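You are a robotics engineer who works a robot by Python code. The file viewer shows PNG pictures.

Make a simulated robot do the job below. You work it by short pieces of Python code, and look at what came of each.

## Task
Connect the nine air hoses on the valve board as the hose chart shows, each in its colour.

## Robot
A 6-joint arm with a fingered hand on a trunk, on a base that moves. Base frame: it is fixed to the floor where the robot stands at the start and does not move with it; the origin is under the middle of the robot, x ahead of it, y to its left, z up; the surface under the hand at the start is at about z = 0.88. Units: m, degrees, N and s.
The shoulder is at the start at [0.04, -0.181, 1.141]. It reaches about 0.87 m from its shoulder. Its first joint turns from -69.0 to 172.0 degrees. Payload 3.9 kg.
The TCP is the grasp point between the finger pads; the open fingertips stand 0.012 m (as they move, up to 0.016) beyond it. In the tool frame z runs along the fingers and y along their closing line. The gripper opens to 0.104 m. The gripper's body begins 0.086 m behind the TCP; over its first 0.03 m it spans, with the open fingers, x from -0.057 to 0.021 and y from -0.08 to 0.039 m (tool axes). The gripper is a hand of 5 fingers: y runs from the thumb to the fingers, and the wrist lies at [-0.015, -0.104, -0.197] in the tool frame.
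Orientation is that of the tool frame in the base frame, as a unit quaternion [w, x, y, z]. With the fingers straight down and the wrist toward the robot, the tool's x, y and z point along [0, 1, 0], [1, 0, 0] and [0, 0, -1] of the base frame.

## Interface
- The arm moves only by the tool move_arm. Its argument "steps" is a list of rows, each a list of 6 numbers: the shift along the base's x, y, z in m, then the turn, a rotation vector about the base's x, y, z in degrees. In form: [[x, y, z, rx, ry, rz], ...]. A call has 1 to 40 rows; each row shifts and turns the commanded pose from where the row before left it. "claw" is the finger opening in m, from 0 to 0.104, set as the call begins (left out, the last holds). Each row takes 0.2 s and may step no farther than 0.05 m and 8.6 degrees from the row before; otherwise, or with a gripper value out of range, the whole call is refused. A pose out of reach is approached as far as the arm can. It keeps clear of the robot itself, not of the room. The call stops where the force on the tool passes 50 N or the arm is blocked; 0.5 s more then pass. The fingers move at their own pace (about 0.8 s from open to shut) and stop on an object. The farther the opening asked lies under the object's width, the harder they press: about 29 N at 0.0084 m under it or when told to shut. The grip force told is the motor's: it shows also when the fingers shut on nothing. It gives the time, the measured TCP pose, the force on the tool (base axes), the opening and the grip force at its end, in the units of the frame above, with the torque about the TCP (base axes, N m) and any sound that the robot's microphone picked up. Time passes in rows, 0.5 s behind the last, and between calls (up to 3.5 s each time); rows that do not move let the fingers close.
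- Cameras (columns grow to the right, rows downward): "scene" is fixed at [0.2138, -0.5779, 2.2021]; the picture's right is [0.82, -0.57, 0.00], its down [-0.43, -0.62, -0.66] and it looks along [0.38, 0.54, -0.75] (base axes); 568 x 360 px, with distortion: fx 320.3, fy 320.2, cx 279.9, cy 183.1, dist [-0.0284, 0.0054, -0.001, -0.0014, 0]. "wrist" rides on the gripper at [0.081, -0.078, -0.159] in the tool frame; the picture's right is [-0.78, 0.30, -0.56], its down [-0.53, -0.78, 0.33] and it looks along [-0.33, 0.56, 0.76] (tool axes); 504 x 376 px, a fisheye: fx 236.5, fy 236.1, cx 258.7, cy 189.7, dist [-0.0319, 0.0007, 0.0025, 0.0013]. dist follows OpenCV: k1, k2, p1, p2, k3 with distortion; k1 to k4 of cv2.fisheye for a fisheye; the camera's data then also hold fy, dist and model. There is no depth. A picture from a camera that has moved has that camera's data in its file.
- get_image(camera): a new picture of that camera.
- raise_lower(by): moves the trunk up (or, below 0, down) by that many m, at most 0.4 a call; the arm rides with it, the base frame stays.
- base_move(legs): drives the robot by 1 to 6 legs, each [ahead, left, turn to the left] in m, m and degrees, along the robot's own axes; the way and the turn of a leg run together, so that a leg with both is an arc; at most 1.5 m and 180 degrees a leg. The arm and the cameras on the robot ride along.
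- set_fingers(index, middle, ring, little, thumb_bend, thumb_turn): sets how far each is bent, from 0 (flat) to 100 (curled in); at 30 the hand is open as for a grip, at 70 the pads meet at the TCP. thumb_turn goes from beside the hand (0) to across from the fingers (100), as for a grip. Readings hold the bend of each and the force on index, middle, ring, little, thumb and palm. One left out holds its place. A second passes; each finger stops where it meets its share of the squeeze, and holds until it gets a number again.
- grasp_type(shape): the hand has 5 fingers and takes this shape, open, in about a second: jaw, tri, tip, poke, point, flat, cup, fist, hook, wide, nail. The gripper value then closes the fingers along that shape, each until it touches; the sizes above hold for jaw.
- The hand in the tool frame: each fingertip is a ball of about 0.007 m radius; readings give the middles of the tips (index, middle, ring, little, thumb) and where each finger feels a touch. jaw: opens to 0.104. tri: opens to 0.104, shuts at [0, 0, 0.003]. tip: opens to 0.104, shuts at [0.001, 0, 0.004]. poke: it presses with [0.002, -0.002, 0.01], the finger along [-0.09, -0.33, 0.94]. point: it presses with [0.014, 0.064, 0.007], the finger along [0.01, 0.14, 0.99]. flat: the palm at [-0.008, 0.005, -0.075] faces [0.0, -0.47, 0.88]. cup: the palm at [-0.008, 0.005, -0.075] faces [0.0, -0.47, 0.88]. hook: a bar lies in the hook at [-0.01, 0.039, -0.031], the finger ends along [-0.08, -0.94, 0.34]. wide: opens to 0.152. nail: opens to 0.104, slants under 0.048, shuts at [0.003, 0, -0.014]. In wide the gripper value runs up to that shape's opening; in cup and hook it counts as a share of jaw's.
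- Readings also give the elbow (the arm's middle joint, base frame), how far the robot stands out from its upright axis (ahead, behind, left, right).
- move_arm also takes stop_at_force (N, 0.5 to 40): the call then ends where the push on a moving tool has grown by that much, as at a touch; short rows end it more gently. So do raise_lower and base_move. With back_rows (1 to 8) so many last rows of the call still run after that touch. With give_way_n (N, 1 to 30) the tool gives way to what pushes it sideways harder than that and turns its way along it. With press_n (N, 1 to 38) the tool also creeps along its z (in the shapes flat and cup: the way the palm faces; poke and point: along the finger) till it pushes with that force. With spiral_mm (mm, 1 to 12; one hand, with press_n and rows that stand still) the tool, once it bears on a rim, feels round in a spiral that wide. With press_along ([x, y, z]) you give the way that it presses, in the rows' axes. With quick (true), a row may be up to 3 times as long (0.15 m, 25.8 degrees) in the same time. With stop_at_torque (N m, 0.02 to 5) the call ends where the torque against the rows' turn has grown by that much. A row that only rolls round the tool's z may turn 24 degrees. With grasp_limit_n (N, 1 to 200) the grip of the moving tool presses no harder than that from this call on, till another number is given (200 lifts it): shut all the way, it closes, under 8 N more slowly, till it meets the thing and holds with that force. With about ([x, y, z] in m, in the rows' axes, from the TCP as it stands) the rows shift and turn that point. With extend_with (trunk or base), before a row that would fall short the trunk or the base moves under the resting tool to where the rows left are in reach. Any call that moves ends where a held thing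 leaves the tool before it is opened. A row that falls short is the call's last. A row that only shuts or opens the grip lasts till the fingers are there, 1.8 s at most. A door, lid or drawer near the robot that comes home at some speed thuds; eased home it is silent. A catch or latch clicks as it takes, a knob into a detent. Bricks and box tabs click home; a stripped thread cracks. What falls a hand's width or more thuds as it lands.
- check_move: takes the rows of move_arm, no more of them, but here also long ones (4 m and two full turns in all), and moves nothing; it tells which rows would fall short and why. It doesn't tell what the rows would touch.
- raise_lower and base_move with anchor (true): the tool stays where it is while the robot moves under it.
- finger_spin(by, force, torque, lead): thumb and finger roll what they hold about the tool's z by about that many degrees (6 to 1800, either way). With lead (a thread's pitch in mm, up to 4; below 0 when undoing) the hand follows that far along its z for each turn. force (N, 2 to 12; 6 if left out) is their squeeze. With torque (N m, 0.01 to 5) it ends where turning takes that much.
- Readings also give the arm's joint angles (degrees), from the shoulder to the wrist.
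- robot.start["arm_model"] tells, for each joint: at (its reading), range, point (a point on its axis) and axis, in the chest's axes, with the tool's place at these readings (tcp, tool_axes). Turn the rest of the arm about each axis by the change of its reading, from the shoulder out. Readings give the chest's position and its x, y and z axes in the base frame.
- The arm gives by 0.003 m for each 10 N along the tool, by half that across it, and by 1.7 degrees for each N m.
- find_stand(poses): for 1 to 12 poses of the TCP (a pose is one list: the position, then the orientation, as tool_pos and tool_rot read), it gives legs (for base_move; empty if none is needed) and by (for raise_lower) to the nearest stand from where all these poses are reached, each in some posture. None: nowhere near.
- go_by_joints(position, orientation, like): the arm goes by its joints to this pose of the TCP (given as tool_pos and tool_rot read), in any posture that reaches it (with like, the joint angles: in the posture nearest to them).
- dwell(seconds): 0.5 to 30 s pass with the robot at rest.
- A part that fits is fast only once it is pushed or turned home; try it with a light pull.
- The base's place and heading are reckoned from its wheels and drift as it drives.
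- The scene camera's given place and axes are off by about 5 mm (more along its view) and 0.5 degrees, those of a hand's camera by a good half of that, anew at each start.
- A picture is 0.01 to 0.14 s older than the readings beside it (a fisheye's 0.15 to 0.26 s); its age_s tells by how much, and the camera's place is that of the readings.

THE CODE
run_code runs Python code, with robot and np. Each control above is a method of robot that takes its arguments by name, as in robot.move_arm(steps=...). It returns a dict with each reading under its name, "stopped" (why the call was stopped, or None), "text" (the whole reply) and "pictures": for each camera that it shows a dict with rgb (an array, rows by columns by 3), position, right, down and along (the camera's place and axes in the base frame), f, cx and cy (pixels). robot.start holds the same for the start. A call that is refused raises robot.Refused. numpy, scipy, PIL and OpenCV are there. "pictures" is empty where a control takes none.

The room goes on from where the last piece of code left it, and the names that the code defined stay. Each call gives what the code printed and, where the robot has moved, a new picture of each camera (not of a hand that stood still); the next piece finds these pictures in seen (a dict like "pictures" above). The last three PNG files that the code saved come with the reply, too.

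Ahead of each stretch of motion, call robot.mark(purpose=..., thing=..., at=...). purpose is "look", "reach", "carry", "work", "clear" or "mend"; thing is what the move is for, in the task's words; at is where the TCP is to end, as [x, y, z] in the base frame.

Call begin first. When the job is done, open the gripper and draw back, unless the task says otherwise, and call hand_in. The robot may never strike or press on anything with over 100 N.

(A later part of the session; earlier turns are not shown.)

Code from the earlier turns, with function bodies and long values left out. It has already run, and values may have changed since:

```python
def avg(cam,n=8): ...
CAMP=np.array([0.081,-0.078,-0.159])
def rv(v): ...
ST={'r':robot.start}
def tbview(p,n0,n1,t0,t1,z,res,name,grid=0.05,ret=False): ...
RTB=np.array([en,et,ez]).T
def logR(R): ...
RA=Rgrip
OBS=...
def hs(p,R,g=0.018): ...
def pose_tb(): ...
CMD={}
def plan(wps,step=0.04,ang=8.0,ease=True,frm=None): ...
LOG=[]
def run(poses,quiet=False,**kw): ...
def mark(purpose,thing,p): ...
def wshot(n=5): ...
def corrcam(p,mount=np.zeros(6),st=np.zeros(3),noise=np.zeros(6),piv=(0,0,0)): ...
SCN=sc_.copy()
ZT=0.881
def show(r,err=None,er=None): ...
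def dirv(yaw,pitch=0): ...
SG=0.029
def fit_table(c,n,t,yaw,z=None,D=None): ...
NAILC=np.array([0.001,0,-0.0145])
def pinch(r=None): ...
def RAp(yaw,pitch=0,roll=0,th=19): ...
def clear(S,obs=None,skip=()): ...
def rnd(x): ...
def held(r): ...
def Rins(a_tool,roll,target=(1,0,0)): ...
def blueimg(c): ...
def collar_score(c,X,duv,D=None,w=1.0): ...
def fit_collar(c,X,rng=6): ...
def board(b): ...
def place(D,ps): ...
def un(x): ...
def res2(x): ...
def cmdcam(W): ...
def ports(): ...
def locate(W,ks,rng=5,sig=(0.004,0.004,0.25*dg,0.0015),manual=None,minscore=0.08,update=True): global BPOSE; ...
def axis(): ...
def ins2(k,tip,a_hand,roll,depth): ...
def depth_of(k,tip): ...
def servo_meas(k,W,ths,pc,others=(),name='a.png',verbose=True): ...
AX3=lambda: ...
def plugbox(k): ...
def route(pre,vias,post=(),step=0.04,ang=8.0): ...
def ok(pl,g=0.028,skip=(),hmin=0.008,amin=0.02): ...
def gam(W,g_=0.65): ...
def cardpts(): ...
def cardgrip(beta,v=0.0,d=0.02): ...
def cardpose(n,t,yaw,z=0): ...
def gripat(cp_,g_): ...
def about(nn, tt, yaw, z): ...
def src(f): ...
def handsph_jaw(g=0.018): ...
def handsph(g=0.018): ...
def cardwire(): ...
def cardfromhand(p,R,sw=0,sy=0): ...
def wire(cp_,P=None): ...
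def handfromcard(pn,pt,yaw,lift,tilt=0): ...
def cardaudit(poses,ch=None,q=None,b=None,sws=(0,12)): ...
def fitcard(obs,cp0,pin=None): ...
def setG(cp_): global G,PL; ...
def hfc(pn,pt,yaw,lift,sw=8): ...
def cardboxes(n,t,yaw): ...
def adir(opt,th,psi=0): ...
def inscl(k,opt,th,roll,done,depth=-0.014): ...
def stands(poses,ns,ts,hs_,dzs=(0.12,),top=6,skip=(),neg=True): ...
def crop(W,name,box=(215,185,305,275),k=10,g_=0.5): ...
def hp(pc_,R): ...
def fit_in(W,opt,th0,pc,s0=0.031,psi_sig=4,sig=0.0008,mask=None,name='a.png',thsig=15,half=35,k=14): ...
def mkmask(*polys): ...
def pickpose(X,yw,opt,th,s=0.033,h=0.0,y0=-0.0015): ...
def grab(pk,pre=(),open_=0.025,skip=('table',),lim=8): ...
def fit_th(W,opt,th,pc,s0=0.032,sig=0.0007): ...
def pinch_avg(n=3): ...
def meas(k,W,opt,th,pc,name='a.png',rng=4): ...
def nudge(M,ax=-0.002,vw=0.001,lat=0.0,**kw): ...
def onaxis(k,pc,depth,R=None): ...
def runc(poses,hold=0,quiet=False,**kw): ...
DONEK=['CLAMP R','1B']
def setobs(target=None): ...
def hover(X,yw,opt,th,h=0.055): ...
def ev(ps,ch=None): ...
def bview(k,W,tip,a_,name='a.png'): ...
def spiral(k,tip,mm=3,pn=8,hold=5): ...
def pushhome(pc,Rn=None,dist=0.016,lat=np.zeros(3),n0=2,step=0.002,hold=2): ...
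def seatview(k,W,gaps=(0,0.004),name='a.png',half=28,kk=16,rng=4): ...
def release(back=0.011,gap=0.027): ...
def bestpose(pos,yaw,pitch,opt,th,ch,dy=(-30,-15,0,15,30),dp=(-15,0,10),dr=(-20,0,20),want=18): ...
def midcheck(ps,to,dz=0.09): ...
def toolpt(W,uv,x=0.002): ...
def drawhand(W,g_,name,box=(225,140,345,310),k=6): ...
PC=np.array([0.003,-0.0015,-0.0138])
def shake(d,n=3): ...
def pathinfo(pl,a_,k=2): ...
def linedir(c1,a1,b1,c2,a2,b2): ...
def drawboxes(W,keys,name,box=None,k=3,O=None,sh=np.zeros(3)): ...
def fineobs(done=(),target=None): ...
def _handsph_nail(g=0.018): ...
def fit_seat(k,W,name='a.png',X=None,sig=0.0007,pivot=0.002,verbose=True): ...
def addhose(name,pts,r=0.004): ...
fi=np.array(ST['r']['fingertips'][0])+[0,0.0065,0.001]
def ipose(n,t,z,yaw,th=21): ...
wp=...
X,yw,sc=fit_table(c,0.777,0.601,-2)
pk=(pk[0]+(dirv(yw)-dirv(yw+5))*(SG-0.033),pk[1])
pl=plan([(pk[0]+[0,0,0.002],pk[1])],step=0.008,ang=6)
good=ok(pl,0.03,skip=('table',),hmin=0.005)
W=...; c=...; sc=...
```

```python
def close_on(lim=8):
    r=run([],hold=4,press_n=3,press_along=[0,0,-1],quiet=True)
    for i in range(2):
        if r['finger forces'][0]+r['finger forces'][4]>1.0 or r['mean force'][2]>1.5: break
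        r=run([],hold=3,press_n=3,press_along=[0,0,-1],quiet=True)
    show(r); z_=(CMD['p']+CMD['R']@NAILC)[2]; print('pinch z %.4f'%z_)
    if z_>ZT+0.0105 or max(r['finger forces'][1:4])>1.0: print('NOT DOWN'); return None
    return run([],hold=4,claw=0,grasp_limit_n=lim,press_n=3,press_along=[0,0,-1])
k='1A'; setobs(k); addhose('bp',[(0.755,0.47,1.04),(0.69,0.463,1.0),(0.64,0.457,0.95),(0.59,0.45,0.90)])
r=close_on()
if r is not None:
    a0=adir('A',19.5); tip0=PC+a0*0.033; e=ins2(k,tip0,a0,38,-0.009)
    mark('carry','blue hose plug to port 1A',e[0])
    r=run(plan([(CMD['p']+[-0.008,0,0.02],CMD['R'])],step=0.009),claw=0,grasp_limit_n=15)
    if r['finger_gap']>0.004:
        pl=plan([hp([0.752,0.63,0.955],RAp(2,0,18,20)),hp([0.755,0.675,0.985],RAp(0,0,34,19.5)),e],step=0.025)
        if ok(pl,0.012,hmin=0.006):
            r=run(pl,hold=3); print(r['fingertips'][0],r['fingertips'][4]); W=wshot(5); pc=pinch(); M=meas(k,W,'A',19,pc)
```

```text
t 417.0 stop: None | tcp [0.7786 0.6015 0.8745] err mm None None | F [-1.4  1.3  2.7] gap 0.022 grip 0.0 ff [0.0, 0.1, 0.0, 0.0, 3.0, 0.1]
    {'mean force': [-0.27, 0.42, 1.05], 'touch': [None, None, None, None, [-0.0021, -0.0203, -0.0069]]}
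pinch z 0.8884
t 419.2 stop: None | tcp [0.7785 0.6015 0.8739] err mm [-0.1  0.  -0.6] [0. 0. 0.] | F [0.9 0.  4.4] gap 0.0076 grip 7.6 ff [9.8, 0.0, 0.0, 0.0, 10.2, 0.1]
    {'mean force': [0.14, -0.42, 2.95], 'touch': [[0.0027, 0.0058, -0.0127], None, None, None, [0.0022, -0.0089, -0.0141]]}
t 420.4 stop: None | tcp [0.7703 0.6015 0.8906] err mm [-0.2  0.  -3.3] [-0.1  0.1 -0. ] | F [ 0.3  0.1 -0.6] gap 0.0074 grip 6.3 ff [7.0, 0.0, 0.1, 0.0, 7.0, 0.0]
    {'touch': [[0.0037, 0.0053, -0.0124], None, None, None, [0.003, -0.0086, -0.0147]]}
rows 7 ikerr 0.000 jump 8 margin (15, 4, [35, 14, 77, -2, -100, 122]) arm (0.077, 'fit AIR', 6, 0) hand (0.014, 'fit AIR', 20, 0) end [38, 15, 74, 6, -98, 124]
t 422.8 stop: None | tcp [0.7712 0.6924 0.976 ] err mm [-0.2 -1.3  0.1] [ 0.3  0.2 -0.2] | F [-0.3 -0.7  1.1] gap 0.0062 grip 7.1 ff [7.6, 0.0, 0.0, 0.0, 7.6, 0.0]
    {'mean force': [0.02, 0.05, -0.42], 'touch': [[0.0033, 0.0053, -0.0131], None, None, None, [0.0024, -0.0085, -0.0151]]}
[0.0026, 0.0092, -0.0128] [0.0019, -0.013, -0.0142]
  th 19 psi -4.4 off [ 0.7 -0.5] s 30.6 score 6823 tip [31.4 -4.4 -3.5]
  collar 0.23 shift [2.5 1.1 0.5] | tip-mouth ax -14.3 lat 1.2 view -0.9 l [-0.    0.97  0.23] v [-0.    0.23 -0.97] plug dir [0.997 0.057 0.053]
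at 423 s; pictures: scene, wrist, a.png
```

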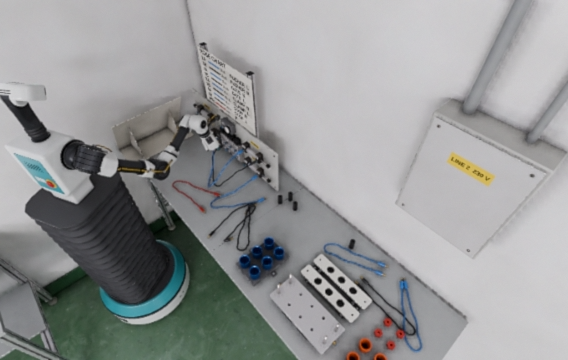

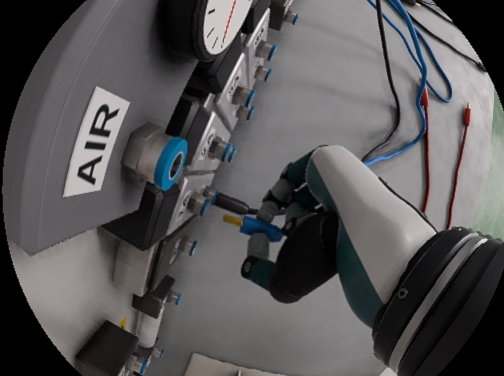

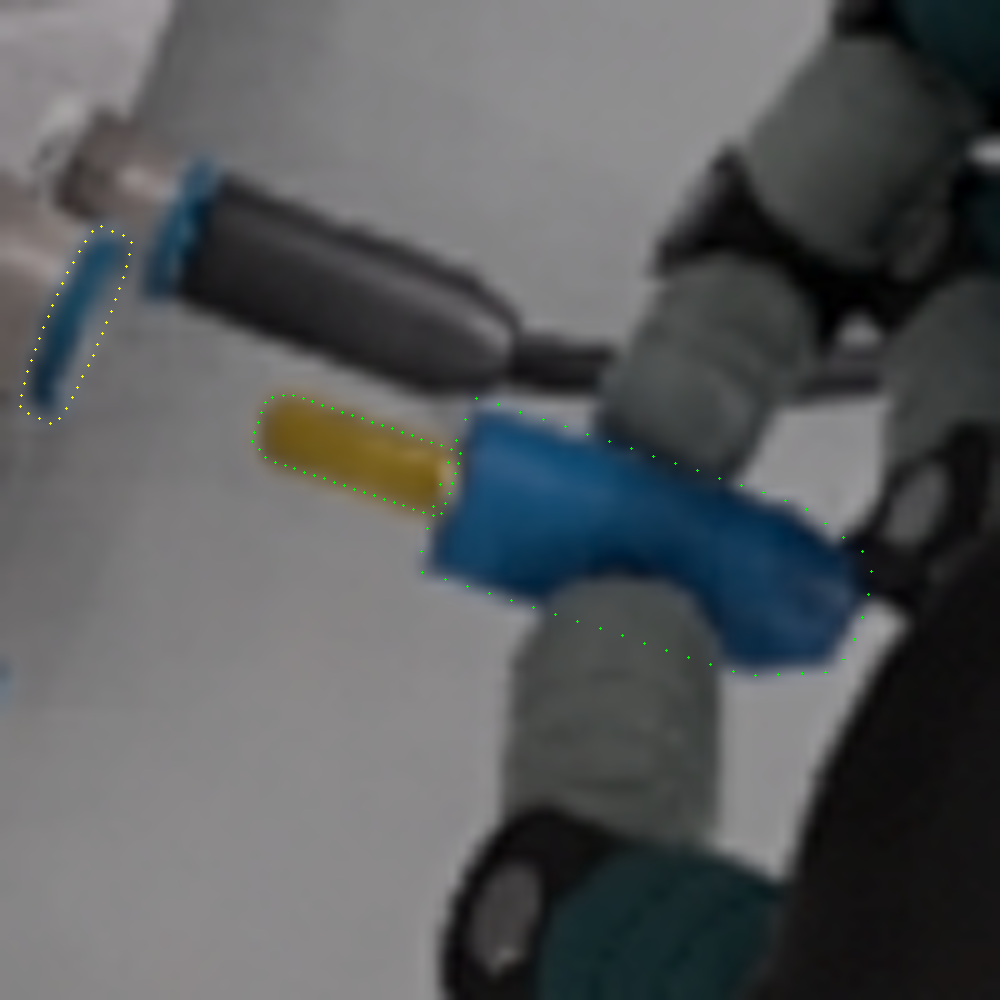

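```python
def approach(M,ax=-0.0015,vw=0.0005,gain=1.0,hold=3,**kw):
    e=M['e']; A_=axis(); d=A_*(ax-e@A_)+M['v']*(vw-e@M['v'])-M['l']*(e@M['l'])
    a=CMD['R']@M['a']; w=np.cross(a,A_); R=rv(np.degrees(w)*gain)@CMD['R']
    p=CMD['p']+CMD['R']@M['tip']+d-R@M['tip']
    return run(plan([(p,R)],step=0.007,ease=False),hold=hold,**kw)
mark('work','blue hose plug into port 1A',ins2(k,M['tip'],M['a'],38,0.015)[0])
r=approach(M); W=wshot(5); pc=pinch(); M=meas(k,W,'A',19,pc)
```

```text
t 423.9 stop: None | tcp [0.784  0.693  0.9736] err mm [ 0.2 -1.1 -2.2] [ 0.1 -0.1  0.1] | F [ 0.1  0.3 -0.5] gap 0.0062 grip 6.7 ff [7.6, 0.0, 0.1, 0.1, 7.4, 0.0]
    {'mean force': [0.18, -0.1, -0.36], 'touch': [[0.0027, 0.0046, -0.0133], None, None, None, [0.002, -0.0079, -0.0149]]}
  th 19 psi -4.3 off [ 0.6 -0.4] s 30.9 score 6490 tip [31.2 -4.4 -3.5]
  collar 0.14 shift [ 1.1 -1.5 -0.4] | tip-mouth ax -0.3 lat 2.3 view 0.8 l [-0.    0.97  0.23] v [-0.    0.23 -0.97] plug dir [1.    0.003 0.   ]
at 424 s; pictures: scene, wrist, a.png
```

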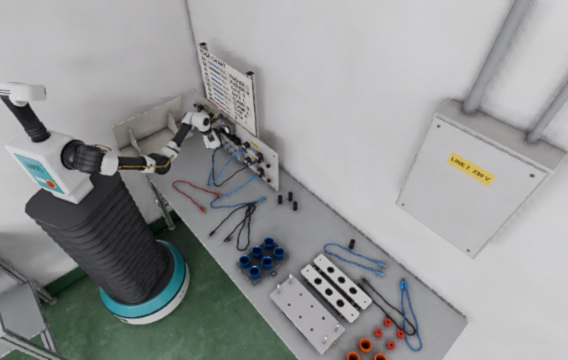

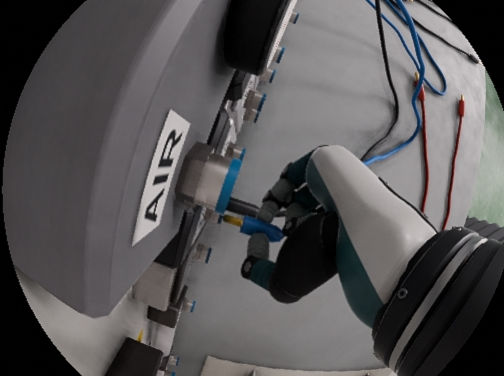

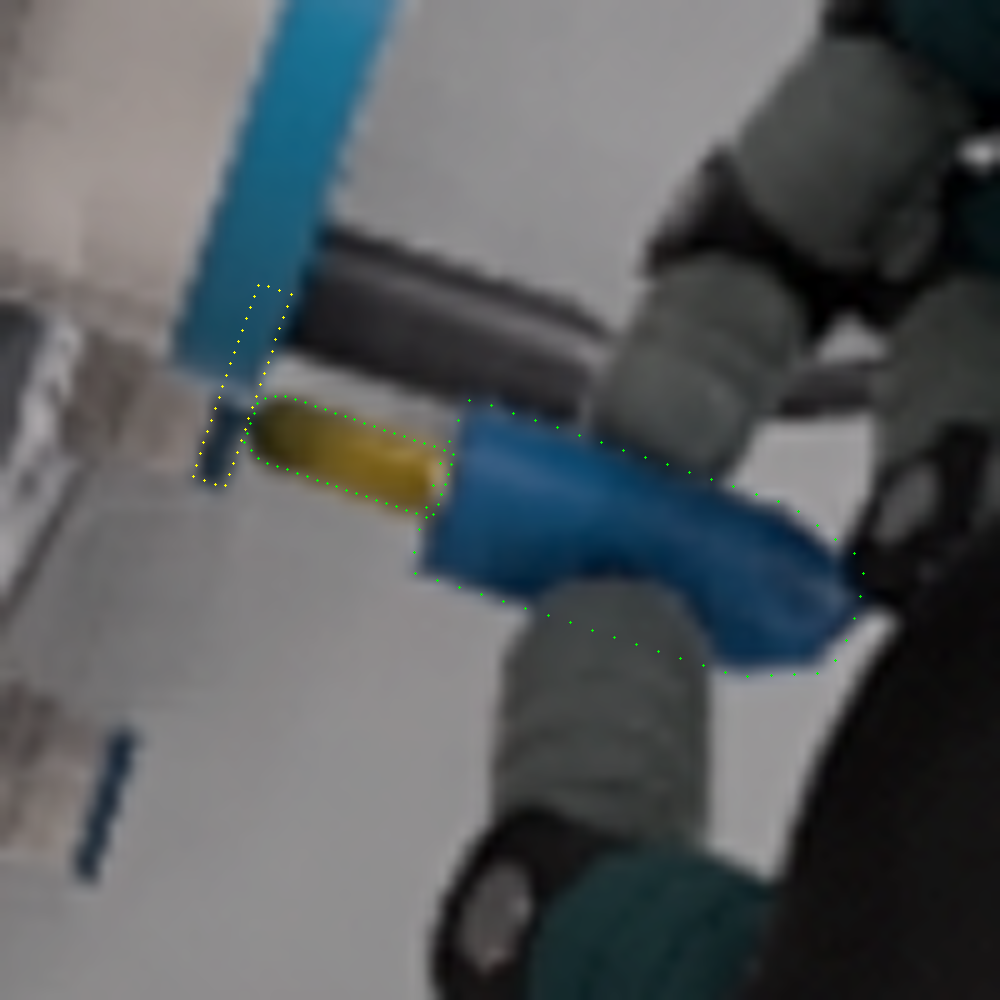

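```python
print(rnd(clear(hs(CMD['p']+axis()*0.017,CMD['R'],0.012))), depth_of(k,M['tip']))
r=run([(CMD['p']-M['l']*0.0014,CMD['R'])],hold=1,grasp_limit_n=20,claw=0)
r=spiral(k,M['tip'],mm=3)
W=wshot(5); pc=pinch(); tip,a_=fit_th(W,'A',19,pc); bview(k,W,tip,a_)
```

```text
(0.012, 'chart', 20) [ 0.8  0.9 -0.7]
t 424.4 stop: None | tcp [0.7842 0.6917 0.9749] err mm [ 0.4 -0.6  0.1] [ 0.1 -0.2 -0.1] | F [-0.6 -0.1 -0.5] gap 0.0062 grip 8.7 ff [8.1, 0.0, 0.0, 0.1, 8.0, 0.0]
    {'touch': [[0.0024, 0.0055, -0.0132], None, None, None, [0.0021, -0.0076, -0.0145]]}
t 429.0 stop: stopped in row 5: it sank and bears again, or is held from two sides; the commanded pose is now the measured o | tcp [0.7934 0.6915 0.9746] err mm [ 9.4 -0.6 -0.3] [-0.6 -2.7  0.4] | F [-4.2  1.6  1.9] gap 0.0058 grip 19.7 ff [17.5, 0.1, 0.0, 0.0, 20.7, 0.0]
    {'mean force': [-3.86, -0.03, 0.47], 'touch': [[0.0021, 0.0059, -0.014], None, None, None, [0.0035, -0.0075, -0.0148]], 'the tool went since the first touch': [0.009, 0.0004, 0.0004]}
depth [ 0.9 -0.7 -0.9] -> [ 9.8 -1.   0.2] [0.0045, 0.0088, -0.0138] [0.0019, -0.013, -0.0142]
  th 19 psi -7.0 off [ 0.3 -0.8] s 29.6 score 4519 tip [30.4 -5.2 -4.6]
at 429 s; pictures: scene, wrist, a.png
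```

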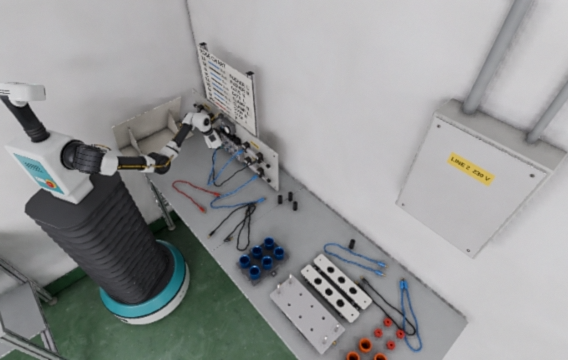

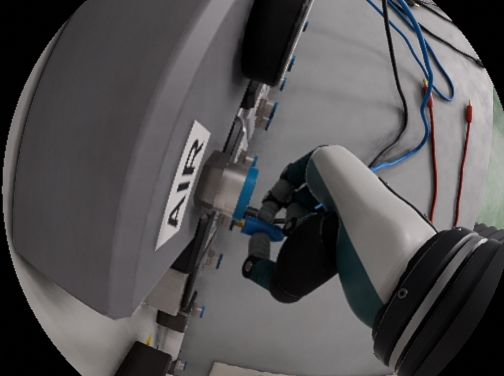

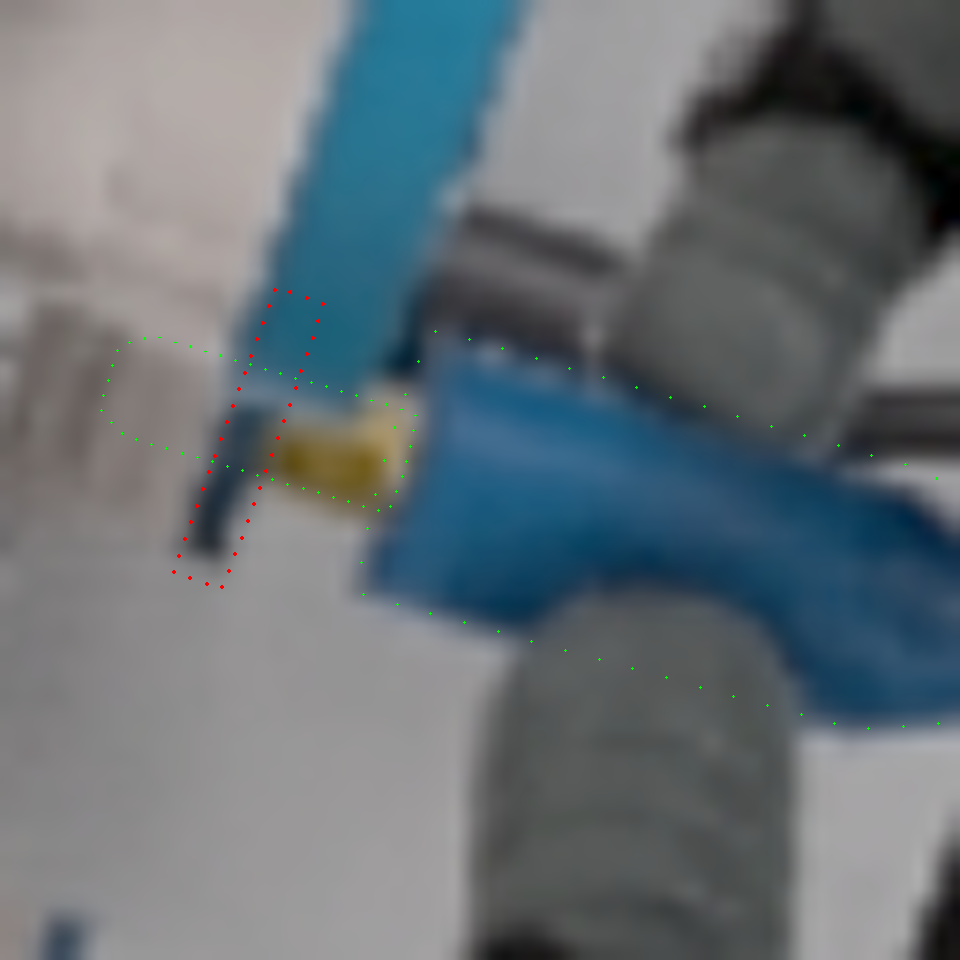

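```python
r=ST['r']; print(RTB.T@np.array(r['torque']), r['joint angles'], [L['joint angles'] for L in LOG[-3:-1]])
print(CMD['p']+CMD['R']@CAMP, OBS['chart'], OBS['reg'], OBS['board'])
print(r['text'])
```

```text
[-0.03085265 -0.09720141 -0.03      ] [42.6, 14.2, 0.0, 65.5, 3.5, -95.1, 125.4] [[42.2, 14.2, 0.0, 67.3, 5.1, -98.6, 126.3], [42.1, 14.5, 0.0, 67.3, 5.3, -98.6, 126.3]]
[0.81537235 0.64452869 1.16230802] (array([0.8925, 0.645 , 1.325 ]), array([0.0275, 0.235 , 0.175 ]), array([[1., 0., 0.],
       [0., 1., 0.],
       [0., 0., 1.]])) (array([0.84338691, 0.6303249 , 1.106     ]), array([0.01661309, 0.044     , 0.026     ]), array([[1., 0., 0.],
       [0., 1., 0.],
       [0., 0., 1.]])) (array([0.875 , 0.6465, 1.0165]), array([0.015 , 0.4035, 0.1355]), array([[1., 0., 0.],
       [0., 1., 0.],
       [0., 0., 1.]]))
time_s: 429.0
tool_pos: [0.7127, 0.7744, 0.9746]
tool_rot: [-0.322, 0.935, -0.025, 0.148]
wrist_force: [-4.3, 1.1, 1.9]
mean force: [-3.86, -0.03, 0.47]
torque: [-0.02, -0.1, -0.03]
finger_gap: 0.0058
grip_force: 19.7
shape: nail
bend: [75.0, 100.0, 100.0, 100.0, 50.0, 100.0]
finger forces: [17.5, 0.1, 0.0, 0.0, 20.7, 0.0]
fingertips: [[0.0045, 0.0088, -0.0138], [-0.0082, -0.0024, -0.0588], [-0.0243, -0.0044, -0.0658], [-0.0372, -0.0059, -0.0704], [0.0019, -0.013, -0.0142]]
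touch: [[0.0021, 0.0059, -0.014], -, -, -, [0.0035, -0.0075, -0.0148]]
joint angles: [42.6, 14.2, 0.0, 65.5, 3.5, -95.1, 125.4]
elbow: [0.3458, 0.6623, 1.1103]
joints allow a turn about the tool's z of: [50.0, -190.0]
the tool went since the first touch: [0.009, 0.0004, 0.0004]
trunk travel left (down, up): [-0.428, 0.029]
robot x, y, heading: [-0.0118, 0.7298, 34.8]
stands out: [0.634, 0.317, 0.284, 0.448]
chest position: [-0.0316, 0.7132, 1.3242]
chest axes: [[0.8185, 0.5745, -0.0037], [-0.5745, 0.8185, 0.0021], [0.0042, 0.0004, 1.0]]
stopped in row 5: it sank and bears again, or is held from two sides; the commanded pose is now the measured one
at 429 s; pictures: none, as the robot has not moved
```

```python
pc=pinch(); r=runc([],hold=1,claw=0,grasp_limit_n=28,quiet=True)
r=pushhome(pc,rv([0,1.5,0])@CMD['R'],dist=0.016,hold=3)
print(r['fingertips'][0], r['fingertips'][4])
W=wshot(5); W['meas']=pose_tb(); seatview(k,W,gaps=(0,))
```

```text
t 431.7 stop: None | tcp [0.8012 0.6917 0.9748] err mm [-7.8  0.1  0.3] [0. 0. 0.] | F [-23.    3.1   4.7] gap 0.0062 grip 28.3 ff [24.4, 0.0, 0.0, 0.1, 31.3, 0.0]
    {'mean force': [-23.4, 0.3, 4.16], 'touch': [[0.0037, 0.0047, -0.0137], None, None, None, [-0.0029, -0.007, -0.0168]]}
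[0.0045, 0.0088, -0.0138] [-0.0045, -0.0109, -0.0172]
at 432 s; pictures: scene, wrist, a.png
```

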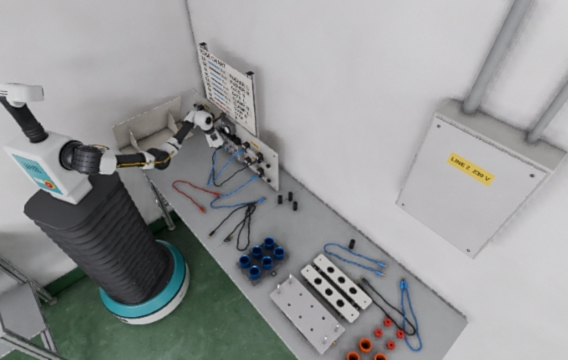

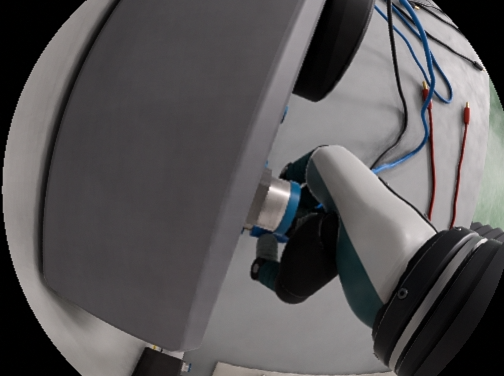

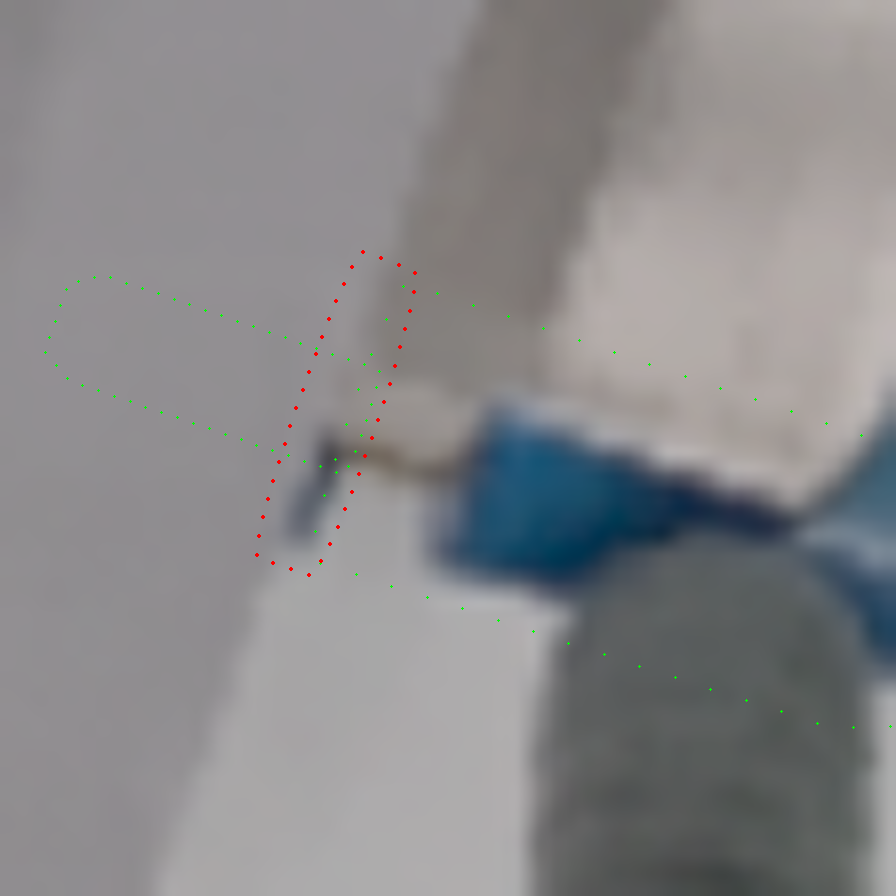

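```python
Ral=Rins(M['a'],38,axis()); pm,Rm=pose_tb()
print('measured vs aligned',np.degrees(logR(Rm@Ral.T)).round(1),'cmd vs aligned',np.degrees(logR(CMD['R']@Ral.T)).round(1))
print('plug dir by hand',Rm@M['a'],'pinch',((pm+Rm@pinch()-ports()[k])*1e3).round(1),'torque',(RTB.T@np.array(ST['r']['torque'])).round(2), ST['r']['joint angles'])
print(rnd(clear(hs(pm,Rm,0.012))))
```

```text
measured vs aligned [-2.2 -1.   0. ] cmd vs aligned [-2.  -1.3  0.3]
plug dir by hand [0.99982948 0.00372301 0.01808715] pinch [-15.1  -2.3  -0.7] torque [-0.02 -0.22 -0.32] [46.7, 14.3, 0.0, 57.9, 3.5, -93.4, 124.5]
(0.012, 'fit 2A', 2)
at 432 s; pictures: none, as the robot has not moved
```

```python
zt=CMD['R'][:,2]; u=zt-axis()*(zt@axis()); u/=np.linalg.norm(u)
Rn=rv(u*6)@CMD['R']; print(np.degrees(logR(Rn@CMD['R'].T)).round(1))
print(rnd(clear(hs(CMD['p']+CMD['R']@pc-Rn@pc,Rn,0.012))))
r=pushhome(pinch(),Rn,dist=0.002,step=0.001,lat=np.array([0,0.0017,0.0007]),hold=3)
print(r['fingertips'][0], r['fingertips'][4],(RTB.T@np.array(r['torque'])).round(2))
W=wshot(5); W['meas']=pose_tb(); seatview(k,W,gaps=(0,))
```

```text
[-0.   3.6 -4.8]
(0.0, 'chart', 20)
t 432.8 stop: None | tcp [0.8028 0.6923 0.9761] err mm [-8.1 -0.6  1.1] [0. 0. 0.] | F [-22.6  -0.2   2.2] gap 0.006 grip 27.8 ff [26.4, 0.0, 0.1, 0.1, 29.9, 0.0]
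    {'mean force': [-23.1, -1.87, 2.49], 'touch': [[0.0034, 0.0048, -0.0144], None, None, None, [-0.0038, -0.0059, -0.0167]]}
[0.0045, 0.0088, -0.0138] [-0.0051, -0.0104, -0.0167] [ 0.07 -0.23 -0.26]
at 433 s; pictures: scene, wrist, a.png
```

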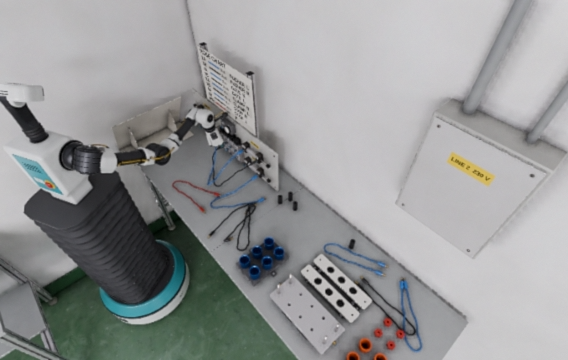

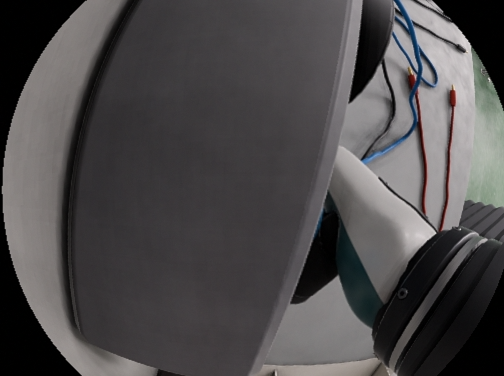

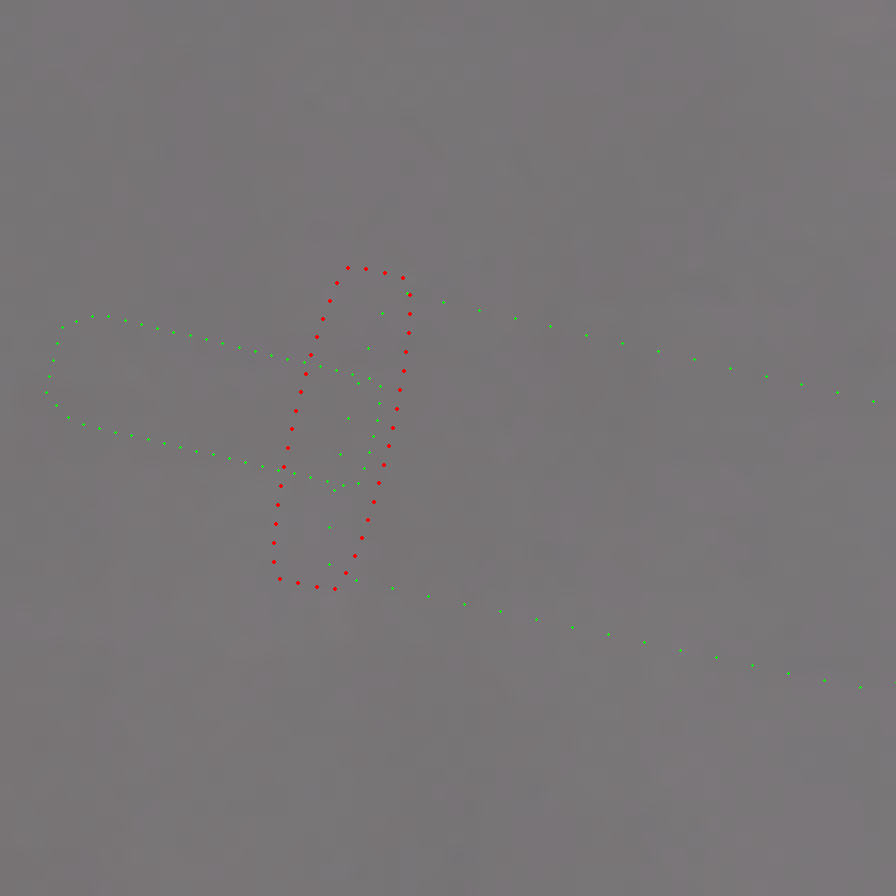

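```python
Rn=rv(CMD['R'][:,1]*9)@CMD['R']; print(np.degrees(logR(Rn@CMD['R'].T)).round(1))
pc=pinch(); print(rnd(clear(hs(CMD['p']+CMD['R']@pc-Rn@pc,Rn,0.012))))
r=pushhome(pc,Rn,dist=0.0015,step=0.0005,hold=3)
print(r['fingertips'][0], r['fingertips'][4],(RTB.T@np.array(r['torque'])).round(2))
W=wshot(5); W['meas']=pose_tb(); seatview(k,W,gaps=(0,))
```

```text
[-1.4 -7.  -5.4]
(0.008, 'valves', 5)
t 434.1 stop: None | tcp [0.8078 0.6914 0.9751] err mm [-6.8 -0.5 -0.5] [0. 0. 0.] | F [-22.2   2.    0.4] gap 0.0055 grip 28.2 ff [27.1, 0.0, 0.1, 0.1, 32.2, 0.1]
    {'mean force': [-22.01, -0.89, 0.27], 'touch': [[0.0033, 0.0056, -0.0137], None, None, None, [-0.0039, -0.0053, -0.0164]]}
[0.0045, 0.0088, -0.0138] [-0.0047, -0.0104, -0.018] [-0.01 -0.13 -0.2 ]
at 434 s; pictures: scene, wrist, a.png
```

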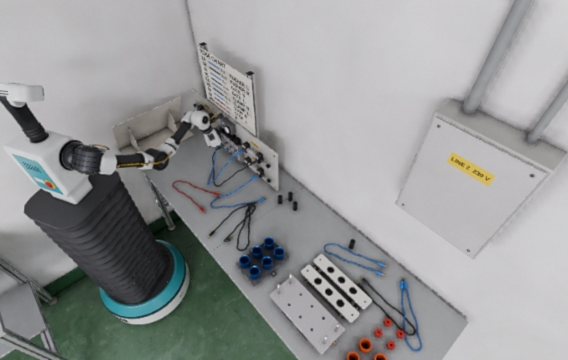

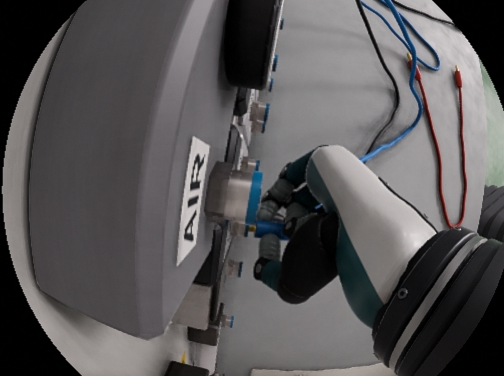

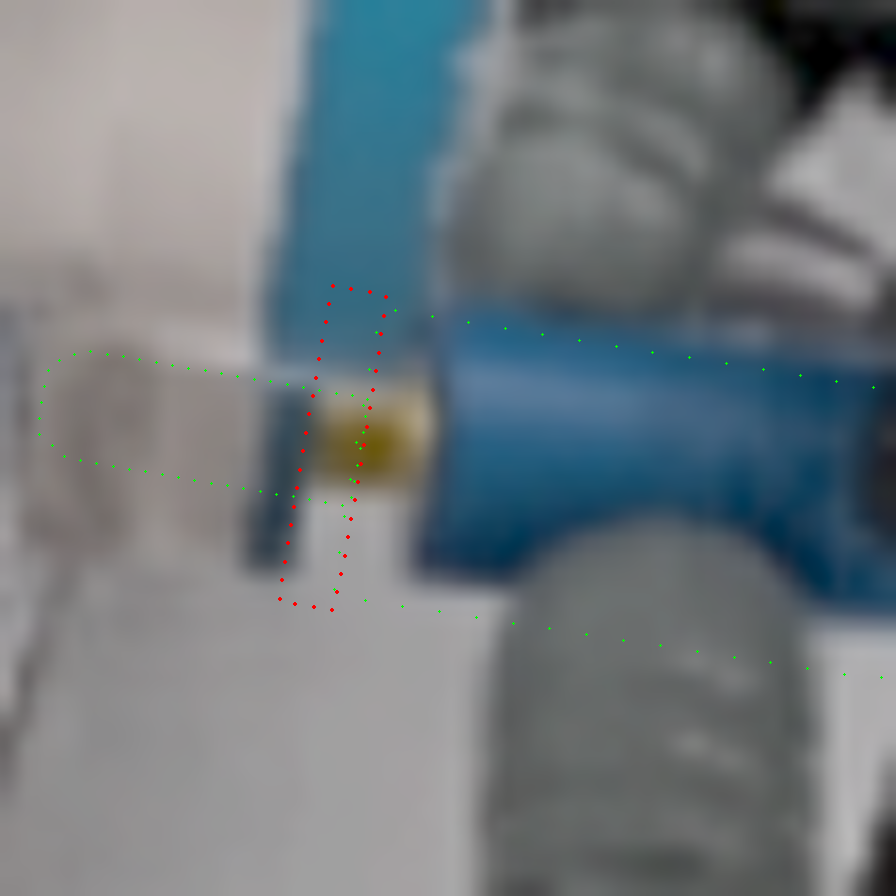

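```python
yv=CMD['R'][:,1]-axis()*(CMD['R'][:,1]@axis()); yv/=np.linalg.norm(yv)
r=pushhome(pinch(),None,dist=0.001,step=0.001,lat=-yv*0.0023,hold=3)
print(r['fingertips'][0], r['fingertips'][4],(RTB.T@np.array(r['torque'])).round(2))
W=wshot(5); W['meas']=pose_tb(); seatview(k,W,gaps=(0,))
```

```text
t 435.0 stop: None | tcp [0.8082 0.692  0.9756] err mm [-7.4 -1.8 -1.4] [0. 0. 0.] | F [-23.1   0.    0.3] gap 0.0058 grip 28.3 ff [28.1, 0.0, 0.0, 0.1, 30.8, 0.1]
    {'mean force': [-23.67, -2.57, -0.21], 'touch': [[0.0036, 0.0064, -0.0142], None, None, None, [-0.0039, -0.0058, -0.0163]]}
[0.0045, 0.0088, -0.0138] [-0.0047, -0.0104, -0.018] [ 0.03 -0.14 -0.19]
at 435 s; pictures: scene, wrist, a.png
```

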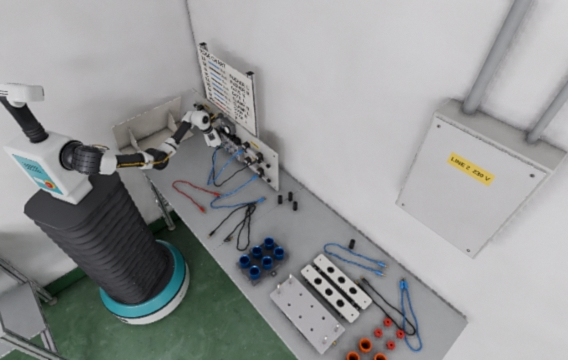

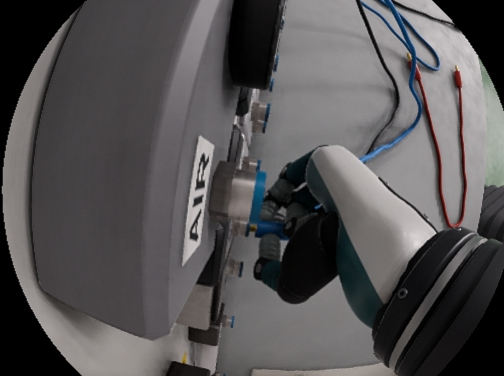

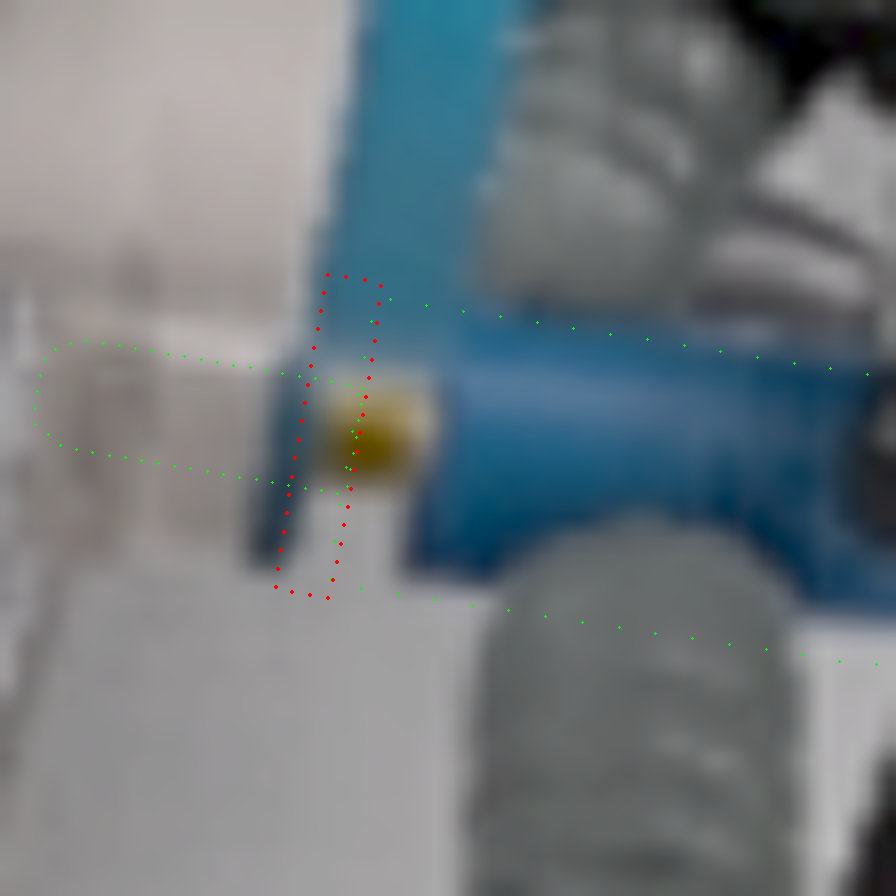

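```python
q=robot.get_image(camera='wrist'); print([x for x in q if x!='pictures'], q['text'][:300])
def moment(r,k,d=0.005):
    p=RTB.T@np.array(r['tool_pos']); F=RTB.T@np.array(r.get('mean force',r['wrist_force'])); T=RTB.T@np.array(r['torque'])
    return (-(T+np.cross(p-(ports()[k]+axis()*d),F))).round(3),F.round(1)
for L in LOG[-9:]: print(L['time_s'],moment(L,k),(RTB.T@np.array(L['torque'])).round(2))
print([ (L['time_s'],(RTB.T@np.array(L['torque'])).round(2).tolist()) for L in LOG[-22:-9] if np.linalg.norm(L['wrist_force'])<1.5])
for L in LOG:
    if 'heard' in L and 'snap' in str(L['heard']): print('snap',L['time_s'],L.get('mean force'))
print([(L['time_s'],round(float(np.linalg.norm(L['mean force'])),1),L.get('heard')) for L in LOG if 'mean force' in L and np.linalg.norm(L['mean force'])>10])
```

```text
['stopped', 'text', 'taken'] taken
422.8 (array([0.022, 0.017, 0.002]), array([ 0. ,  0. , -0.4])) [-0.02  0.    0.  ]
423.9 (array([-0.009, -0.015,  0.007]), array([ 0.2, -0.1, -0.4])) [ 0.01  0.03 -0.01]
424.4 (array([0.064, 0.002, 0.012]), array([-0.6, -0.1, -0.5])) [-0.06  0.01 -0.02]
429.0 (array([0.023, 0.035, 0.019]), array([-3.8,  0.4,  0.5])) [-0.03 -0.1  -0.03]
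429.4 (array([-0.002, -0.064,  0.005]), array([-4.7,  1.3,  1.7])) [-0.02 -0.04  0.  ]
431.7 (array([-0.035, -0.149,  0.241]), array([-23.2,   2.9,   4.2])) [-0.02 -0.22 -0.32]
432.8 (array([-0.088, -0.078,  0.132]), array([-23.2,   0.7,   2.5])) [ 0.07 -0.23 -0.26]
434.1 (array([-0.007, -0.154,  0.102]), array([-22. ,   1.5,   0.3])) [-0.01 -0.13 -0.2 ]
435.0 (array([-0.034, -0.145,  0.056]), array([-23.8,   0. ,  -0.2])) [ 0.03 -0.14 -0.19]
[(401.0, [0.03, 0.02, -0.05]), (405.5, [-0.01, 0.01, -0.04]), (407.5, [-0.01, 0.05, -0.01]), (412.6, [-0.02, 0.02, -0.01]), (414.5, [-0.03, -0.02, 0.03]), (416.0, [0.02, -0.0, -0.01]), (420.4, [-0.02, -0.06, 0.0])]
snap 144.9 None
snap 259.6 None
snap 299.9 [-16.22, -2.28, -3.49]
snap 388.3 [-14.79, -2.71, -3.69]
[(146.7, 19.7, None), (264.4, 18.3, None), (265.5, 23.6, None), (298.6, 21.4, None), (299.9, 16.7, 'snap'), (301.2, 26.8, None), (387.0, 16.2, None), (388.3, 15.5, 'snap'), (389.2, 20.0, None), (431.7, 23.8, None), (432.8, 23.3, None), (434.1, 22.0, None), (435.0, 23.8, None)]
at 435 s; pictures: none, as the robot has not moved
```

```python
def uy():
    R=CMD['R']; y_=R[:,1]-axis()*(R[:,1]@axis()); y_/=np.linalg.norm(y_); u_=R[:,2]-axis()*(R[:,2]@axis()); u_-=y_*(u_@y_); return u_/np.linalg.norm(u_),y_
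def mom(k,r=None):
    M_,F=moment(r or ST['r'],k); u_,y_=uy(); print('  M u %.3f y %.3f | F ax %.1f u %.1f y %.1f'%(M_@u_,M_@y_,F@axis(),F@u_,F@y_),'idx',(r or ST['r'])['fingertips'][0],'thb',(r or ST['r'])['fingertips'][4]); return M_@u_,M_@y_
mom(k); u,yv=uy(); Rn=rv(u*7-yv*3)@CMD['R']; pc=pinch(); pm,Rm=pose_tb()
cl=clear(hs(pm+Rm@pc-Rn@pc+axis()*0.005,Rn,0.012)); print(rnd(cl))
if cl[0]>0.003:
    r=pushhome(pc,Rn,dist=0.0003,step=0.0001,hold=3); mom(k)
    W=wshot(5); W['meas']=pose_tb(); seatview(k,W,gaps=(0,))
```

```text
M u -0.133 y 0.081 | F ax -23.8 u 0.2 y 0.1 idx [0.0045, 0.0088, -0.0138] thb [-0.0047, -0.0104, -0.018]
(0.003, 'valves', 5)
t 436.3 stop: None | tcp [0.8118 0.6926 0.976 ] err mm [-3.2 -0.7 -0.1] [0. 0. 0.] | F [-15.2  -1.7   0.6] gap 0.0052 grip 28.2 ff [29.1, 0.1, 0.0, 0.0, 28.3, 0.0]
    {'mean force': [-15.34, -3.09, 0.29], 'touch': [[0.0035, 0.0053, -0.0133], None, None, None, [-0.0042, -0.0063, -0.016]], 'heard': 'snap'}
  M u -0.033 y 0.018 | F ax -15.6 u -1.1 y 0.9 idx [0.0045, 0.0088, -0.0138] thb [-0.0047, -0.0104, -0.018]
at 436 s; pictures: scene, wrist, a.png
```

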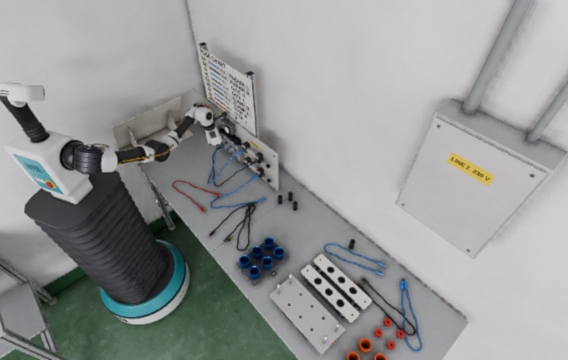

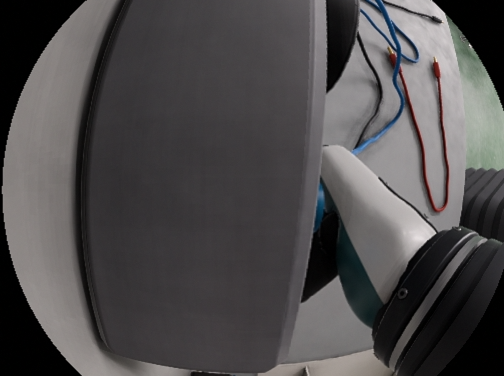

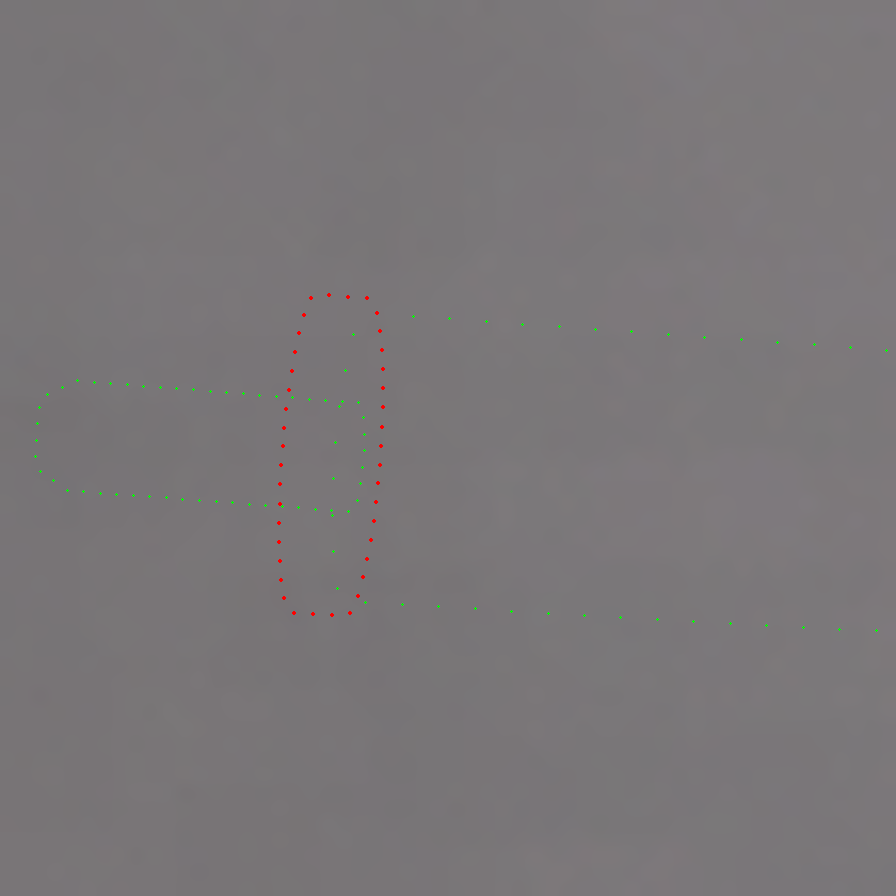

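```python
u,yv=uy(); Rn=rv(yv*2)@CMD['R']
r=pushhome(pinch(),Rn,dist=0.003,step=0.0015,hold=2); mom(k)
p0=CMD['p']-axis()*0.009
mark('clear','blue hose plug in 1A',p0-CMD['R'][:,2]*0.03-axis()*0.03)
release(back=0.009,gap=0.027)
DONEK.append('1A'); setobs(); addhose('bp',[(0.755,0.47,1.04),(0.69,0.463,1.0),(0.64,0.457,0.95),(0.59,0.45,0.90)])
R0=CMD['R']; p0=CMD['p']
pl=plan([(p0-R0[:,2]*0.02-axis()*0.006,R0),(p0-R0[:,2]*0.035-axis()*0.035+[0,0,0.015],rv([-10,0,0])@R0)],step=0.02)
if ok(pl,0.027,skip=('plug 1A','fit 1A'),hmin=0.002):
    r=run(pl,hold=3); W=wshot(5); seatview(k,W,gaps=(0,)); S=avg('scene',8)
    cs=corrcam(S,SCN); tbview(gam(cs,0.8),0.36,0.90,0.0,0.80,ZT+0.004,0.0006,'b.png')
```

```text
t 437.2 stop: None | tcp [0.812  0.6929 0.9756] err mm [-6.4 -0.3 -0.7] [0. 0. 0.] | F [-20.6   0.2   0.1] gap 0.0052 grip 27.5 ff [29.7, 0.1, 0.1, 0.1, 29.8, 0.0]
    {'mean force': [-19.86, -3.09, -0.06], 'touch': [[0.0026, 0.0055, -0.0143], None, None, None, [-0.0029, -0.0057, -0.0151]]}
  M u -0.052 y 0.093 | F ax -20.1 u -0.4 y 0.7 idx [0.0045, 0.0088, -0.0138] thb [-0.0064, -0.0094, -0.0182]
t 440.3 stop: None | tcp [0.8098 0.6905 0.9779] err mm [ 0.3 -2.7  1.6] [0. 0. 0.] | F [-2.1 -0.9  5.3] gap 0.0283 grip 0.2 ff [0.0, 5.6, 0.0, 0.0, 0.1, 0.0]
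    {'mean force': [-0.96, -0.43, 1.76], 'touch': [None, [-0.0118, 0.0072, -0.024], None, None, None]}
rows 5 ikerr 0.000 jump 6 margin (5, 4, [44, 9, 70, -14, -110, 136]) arm (0.062, 'gauge', 6, 0) hand (0.007, 'hose 1A', 12, 0) end [44, 9, 70, -14, -110, 136]
t 442.1 stop: None | tcp [0.7611 0.6785 1.0187] err mm [2.3 0.6 0. ] [0.1 0.2 0.1] | F [ 0.8  0.2 -0.3] gap 0.0272 grip 0.1 ff [0.1, 0.1, 0.0, 0.1, 0.0, 0.0]
    {'mean force': [-0.03, -0.3, -0.4]}
at 442 s; pictures: scene, wrist, a.png, b.png
```

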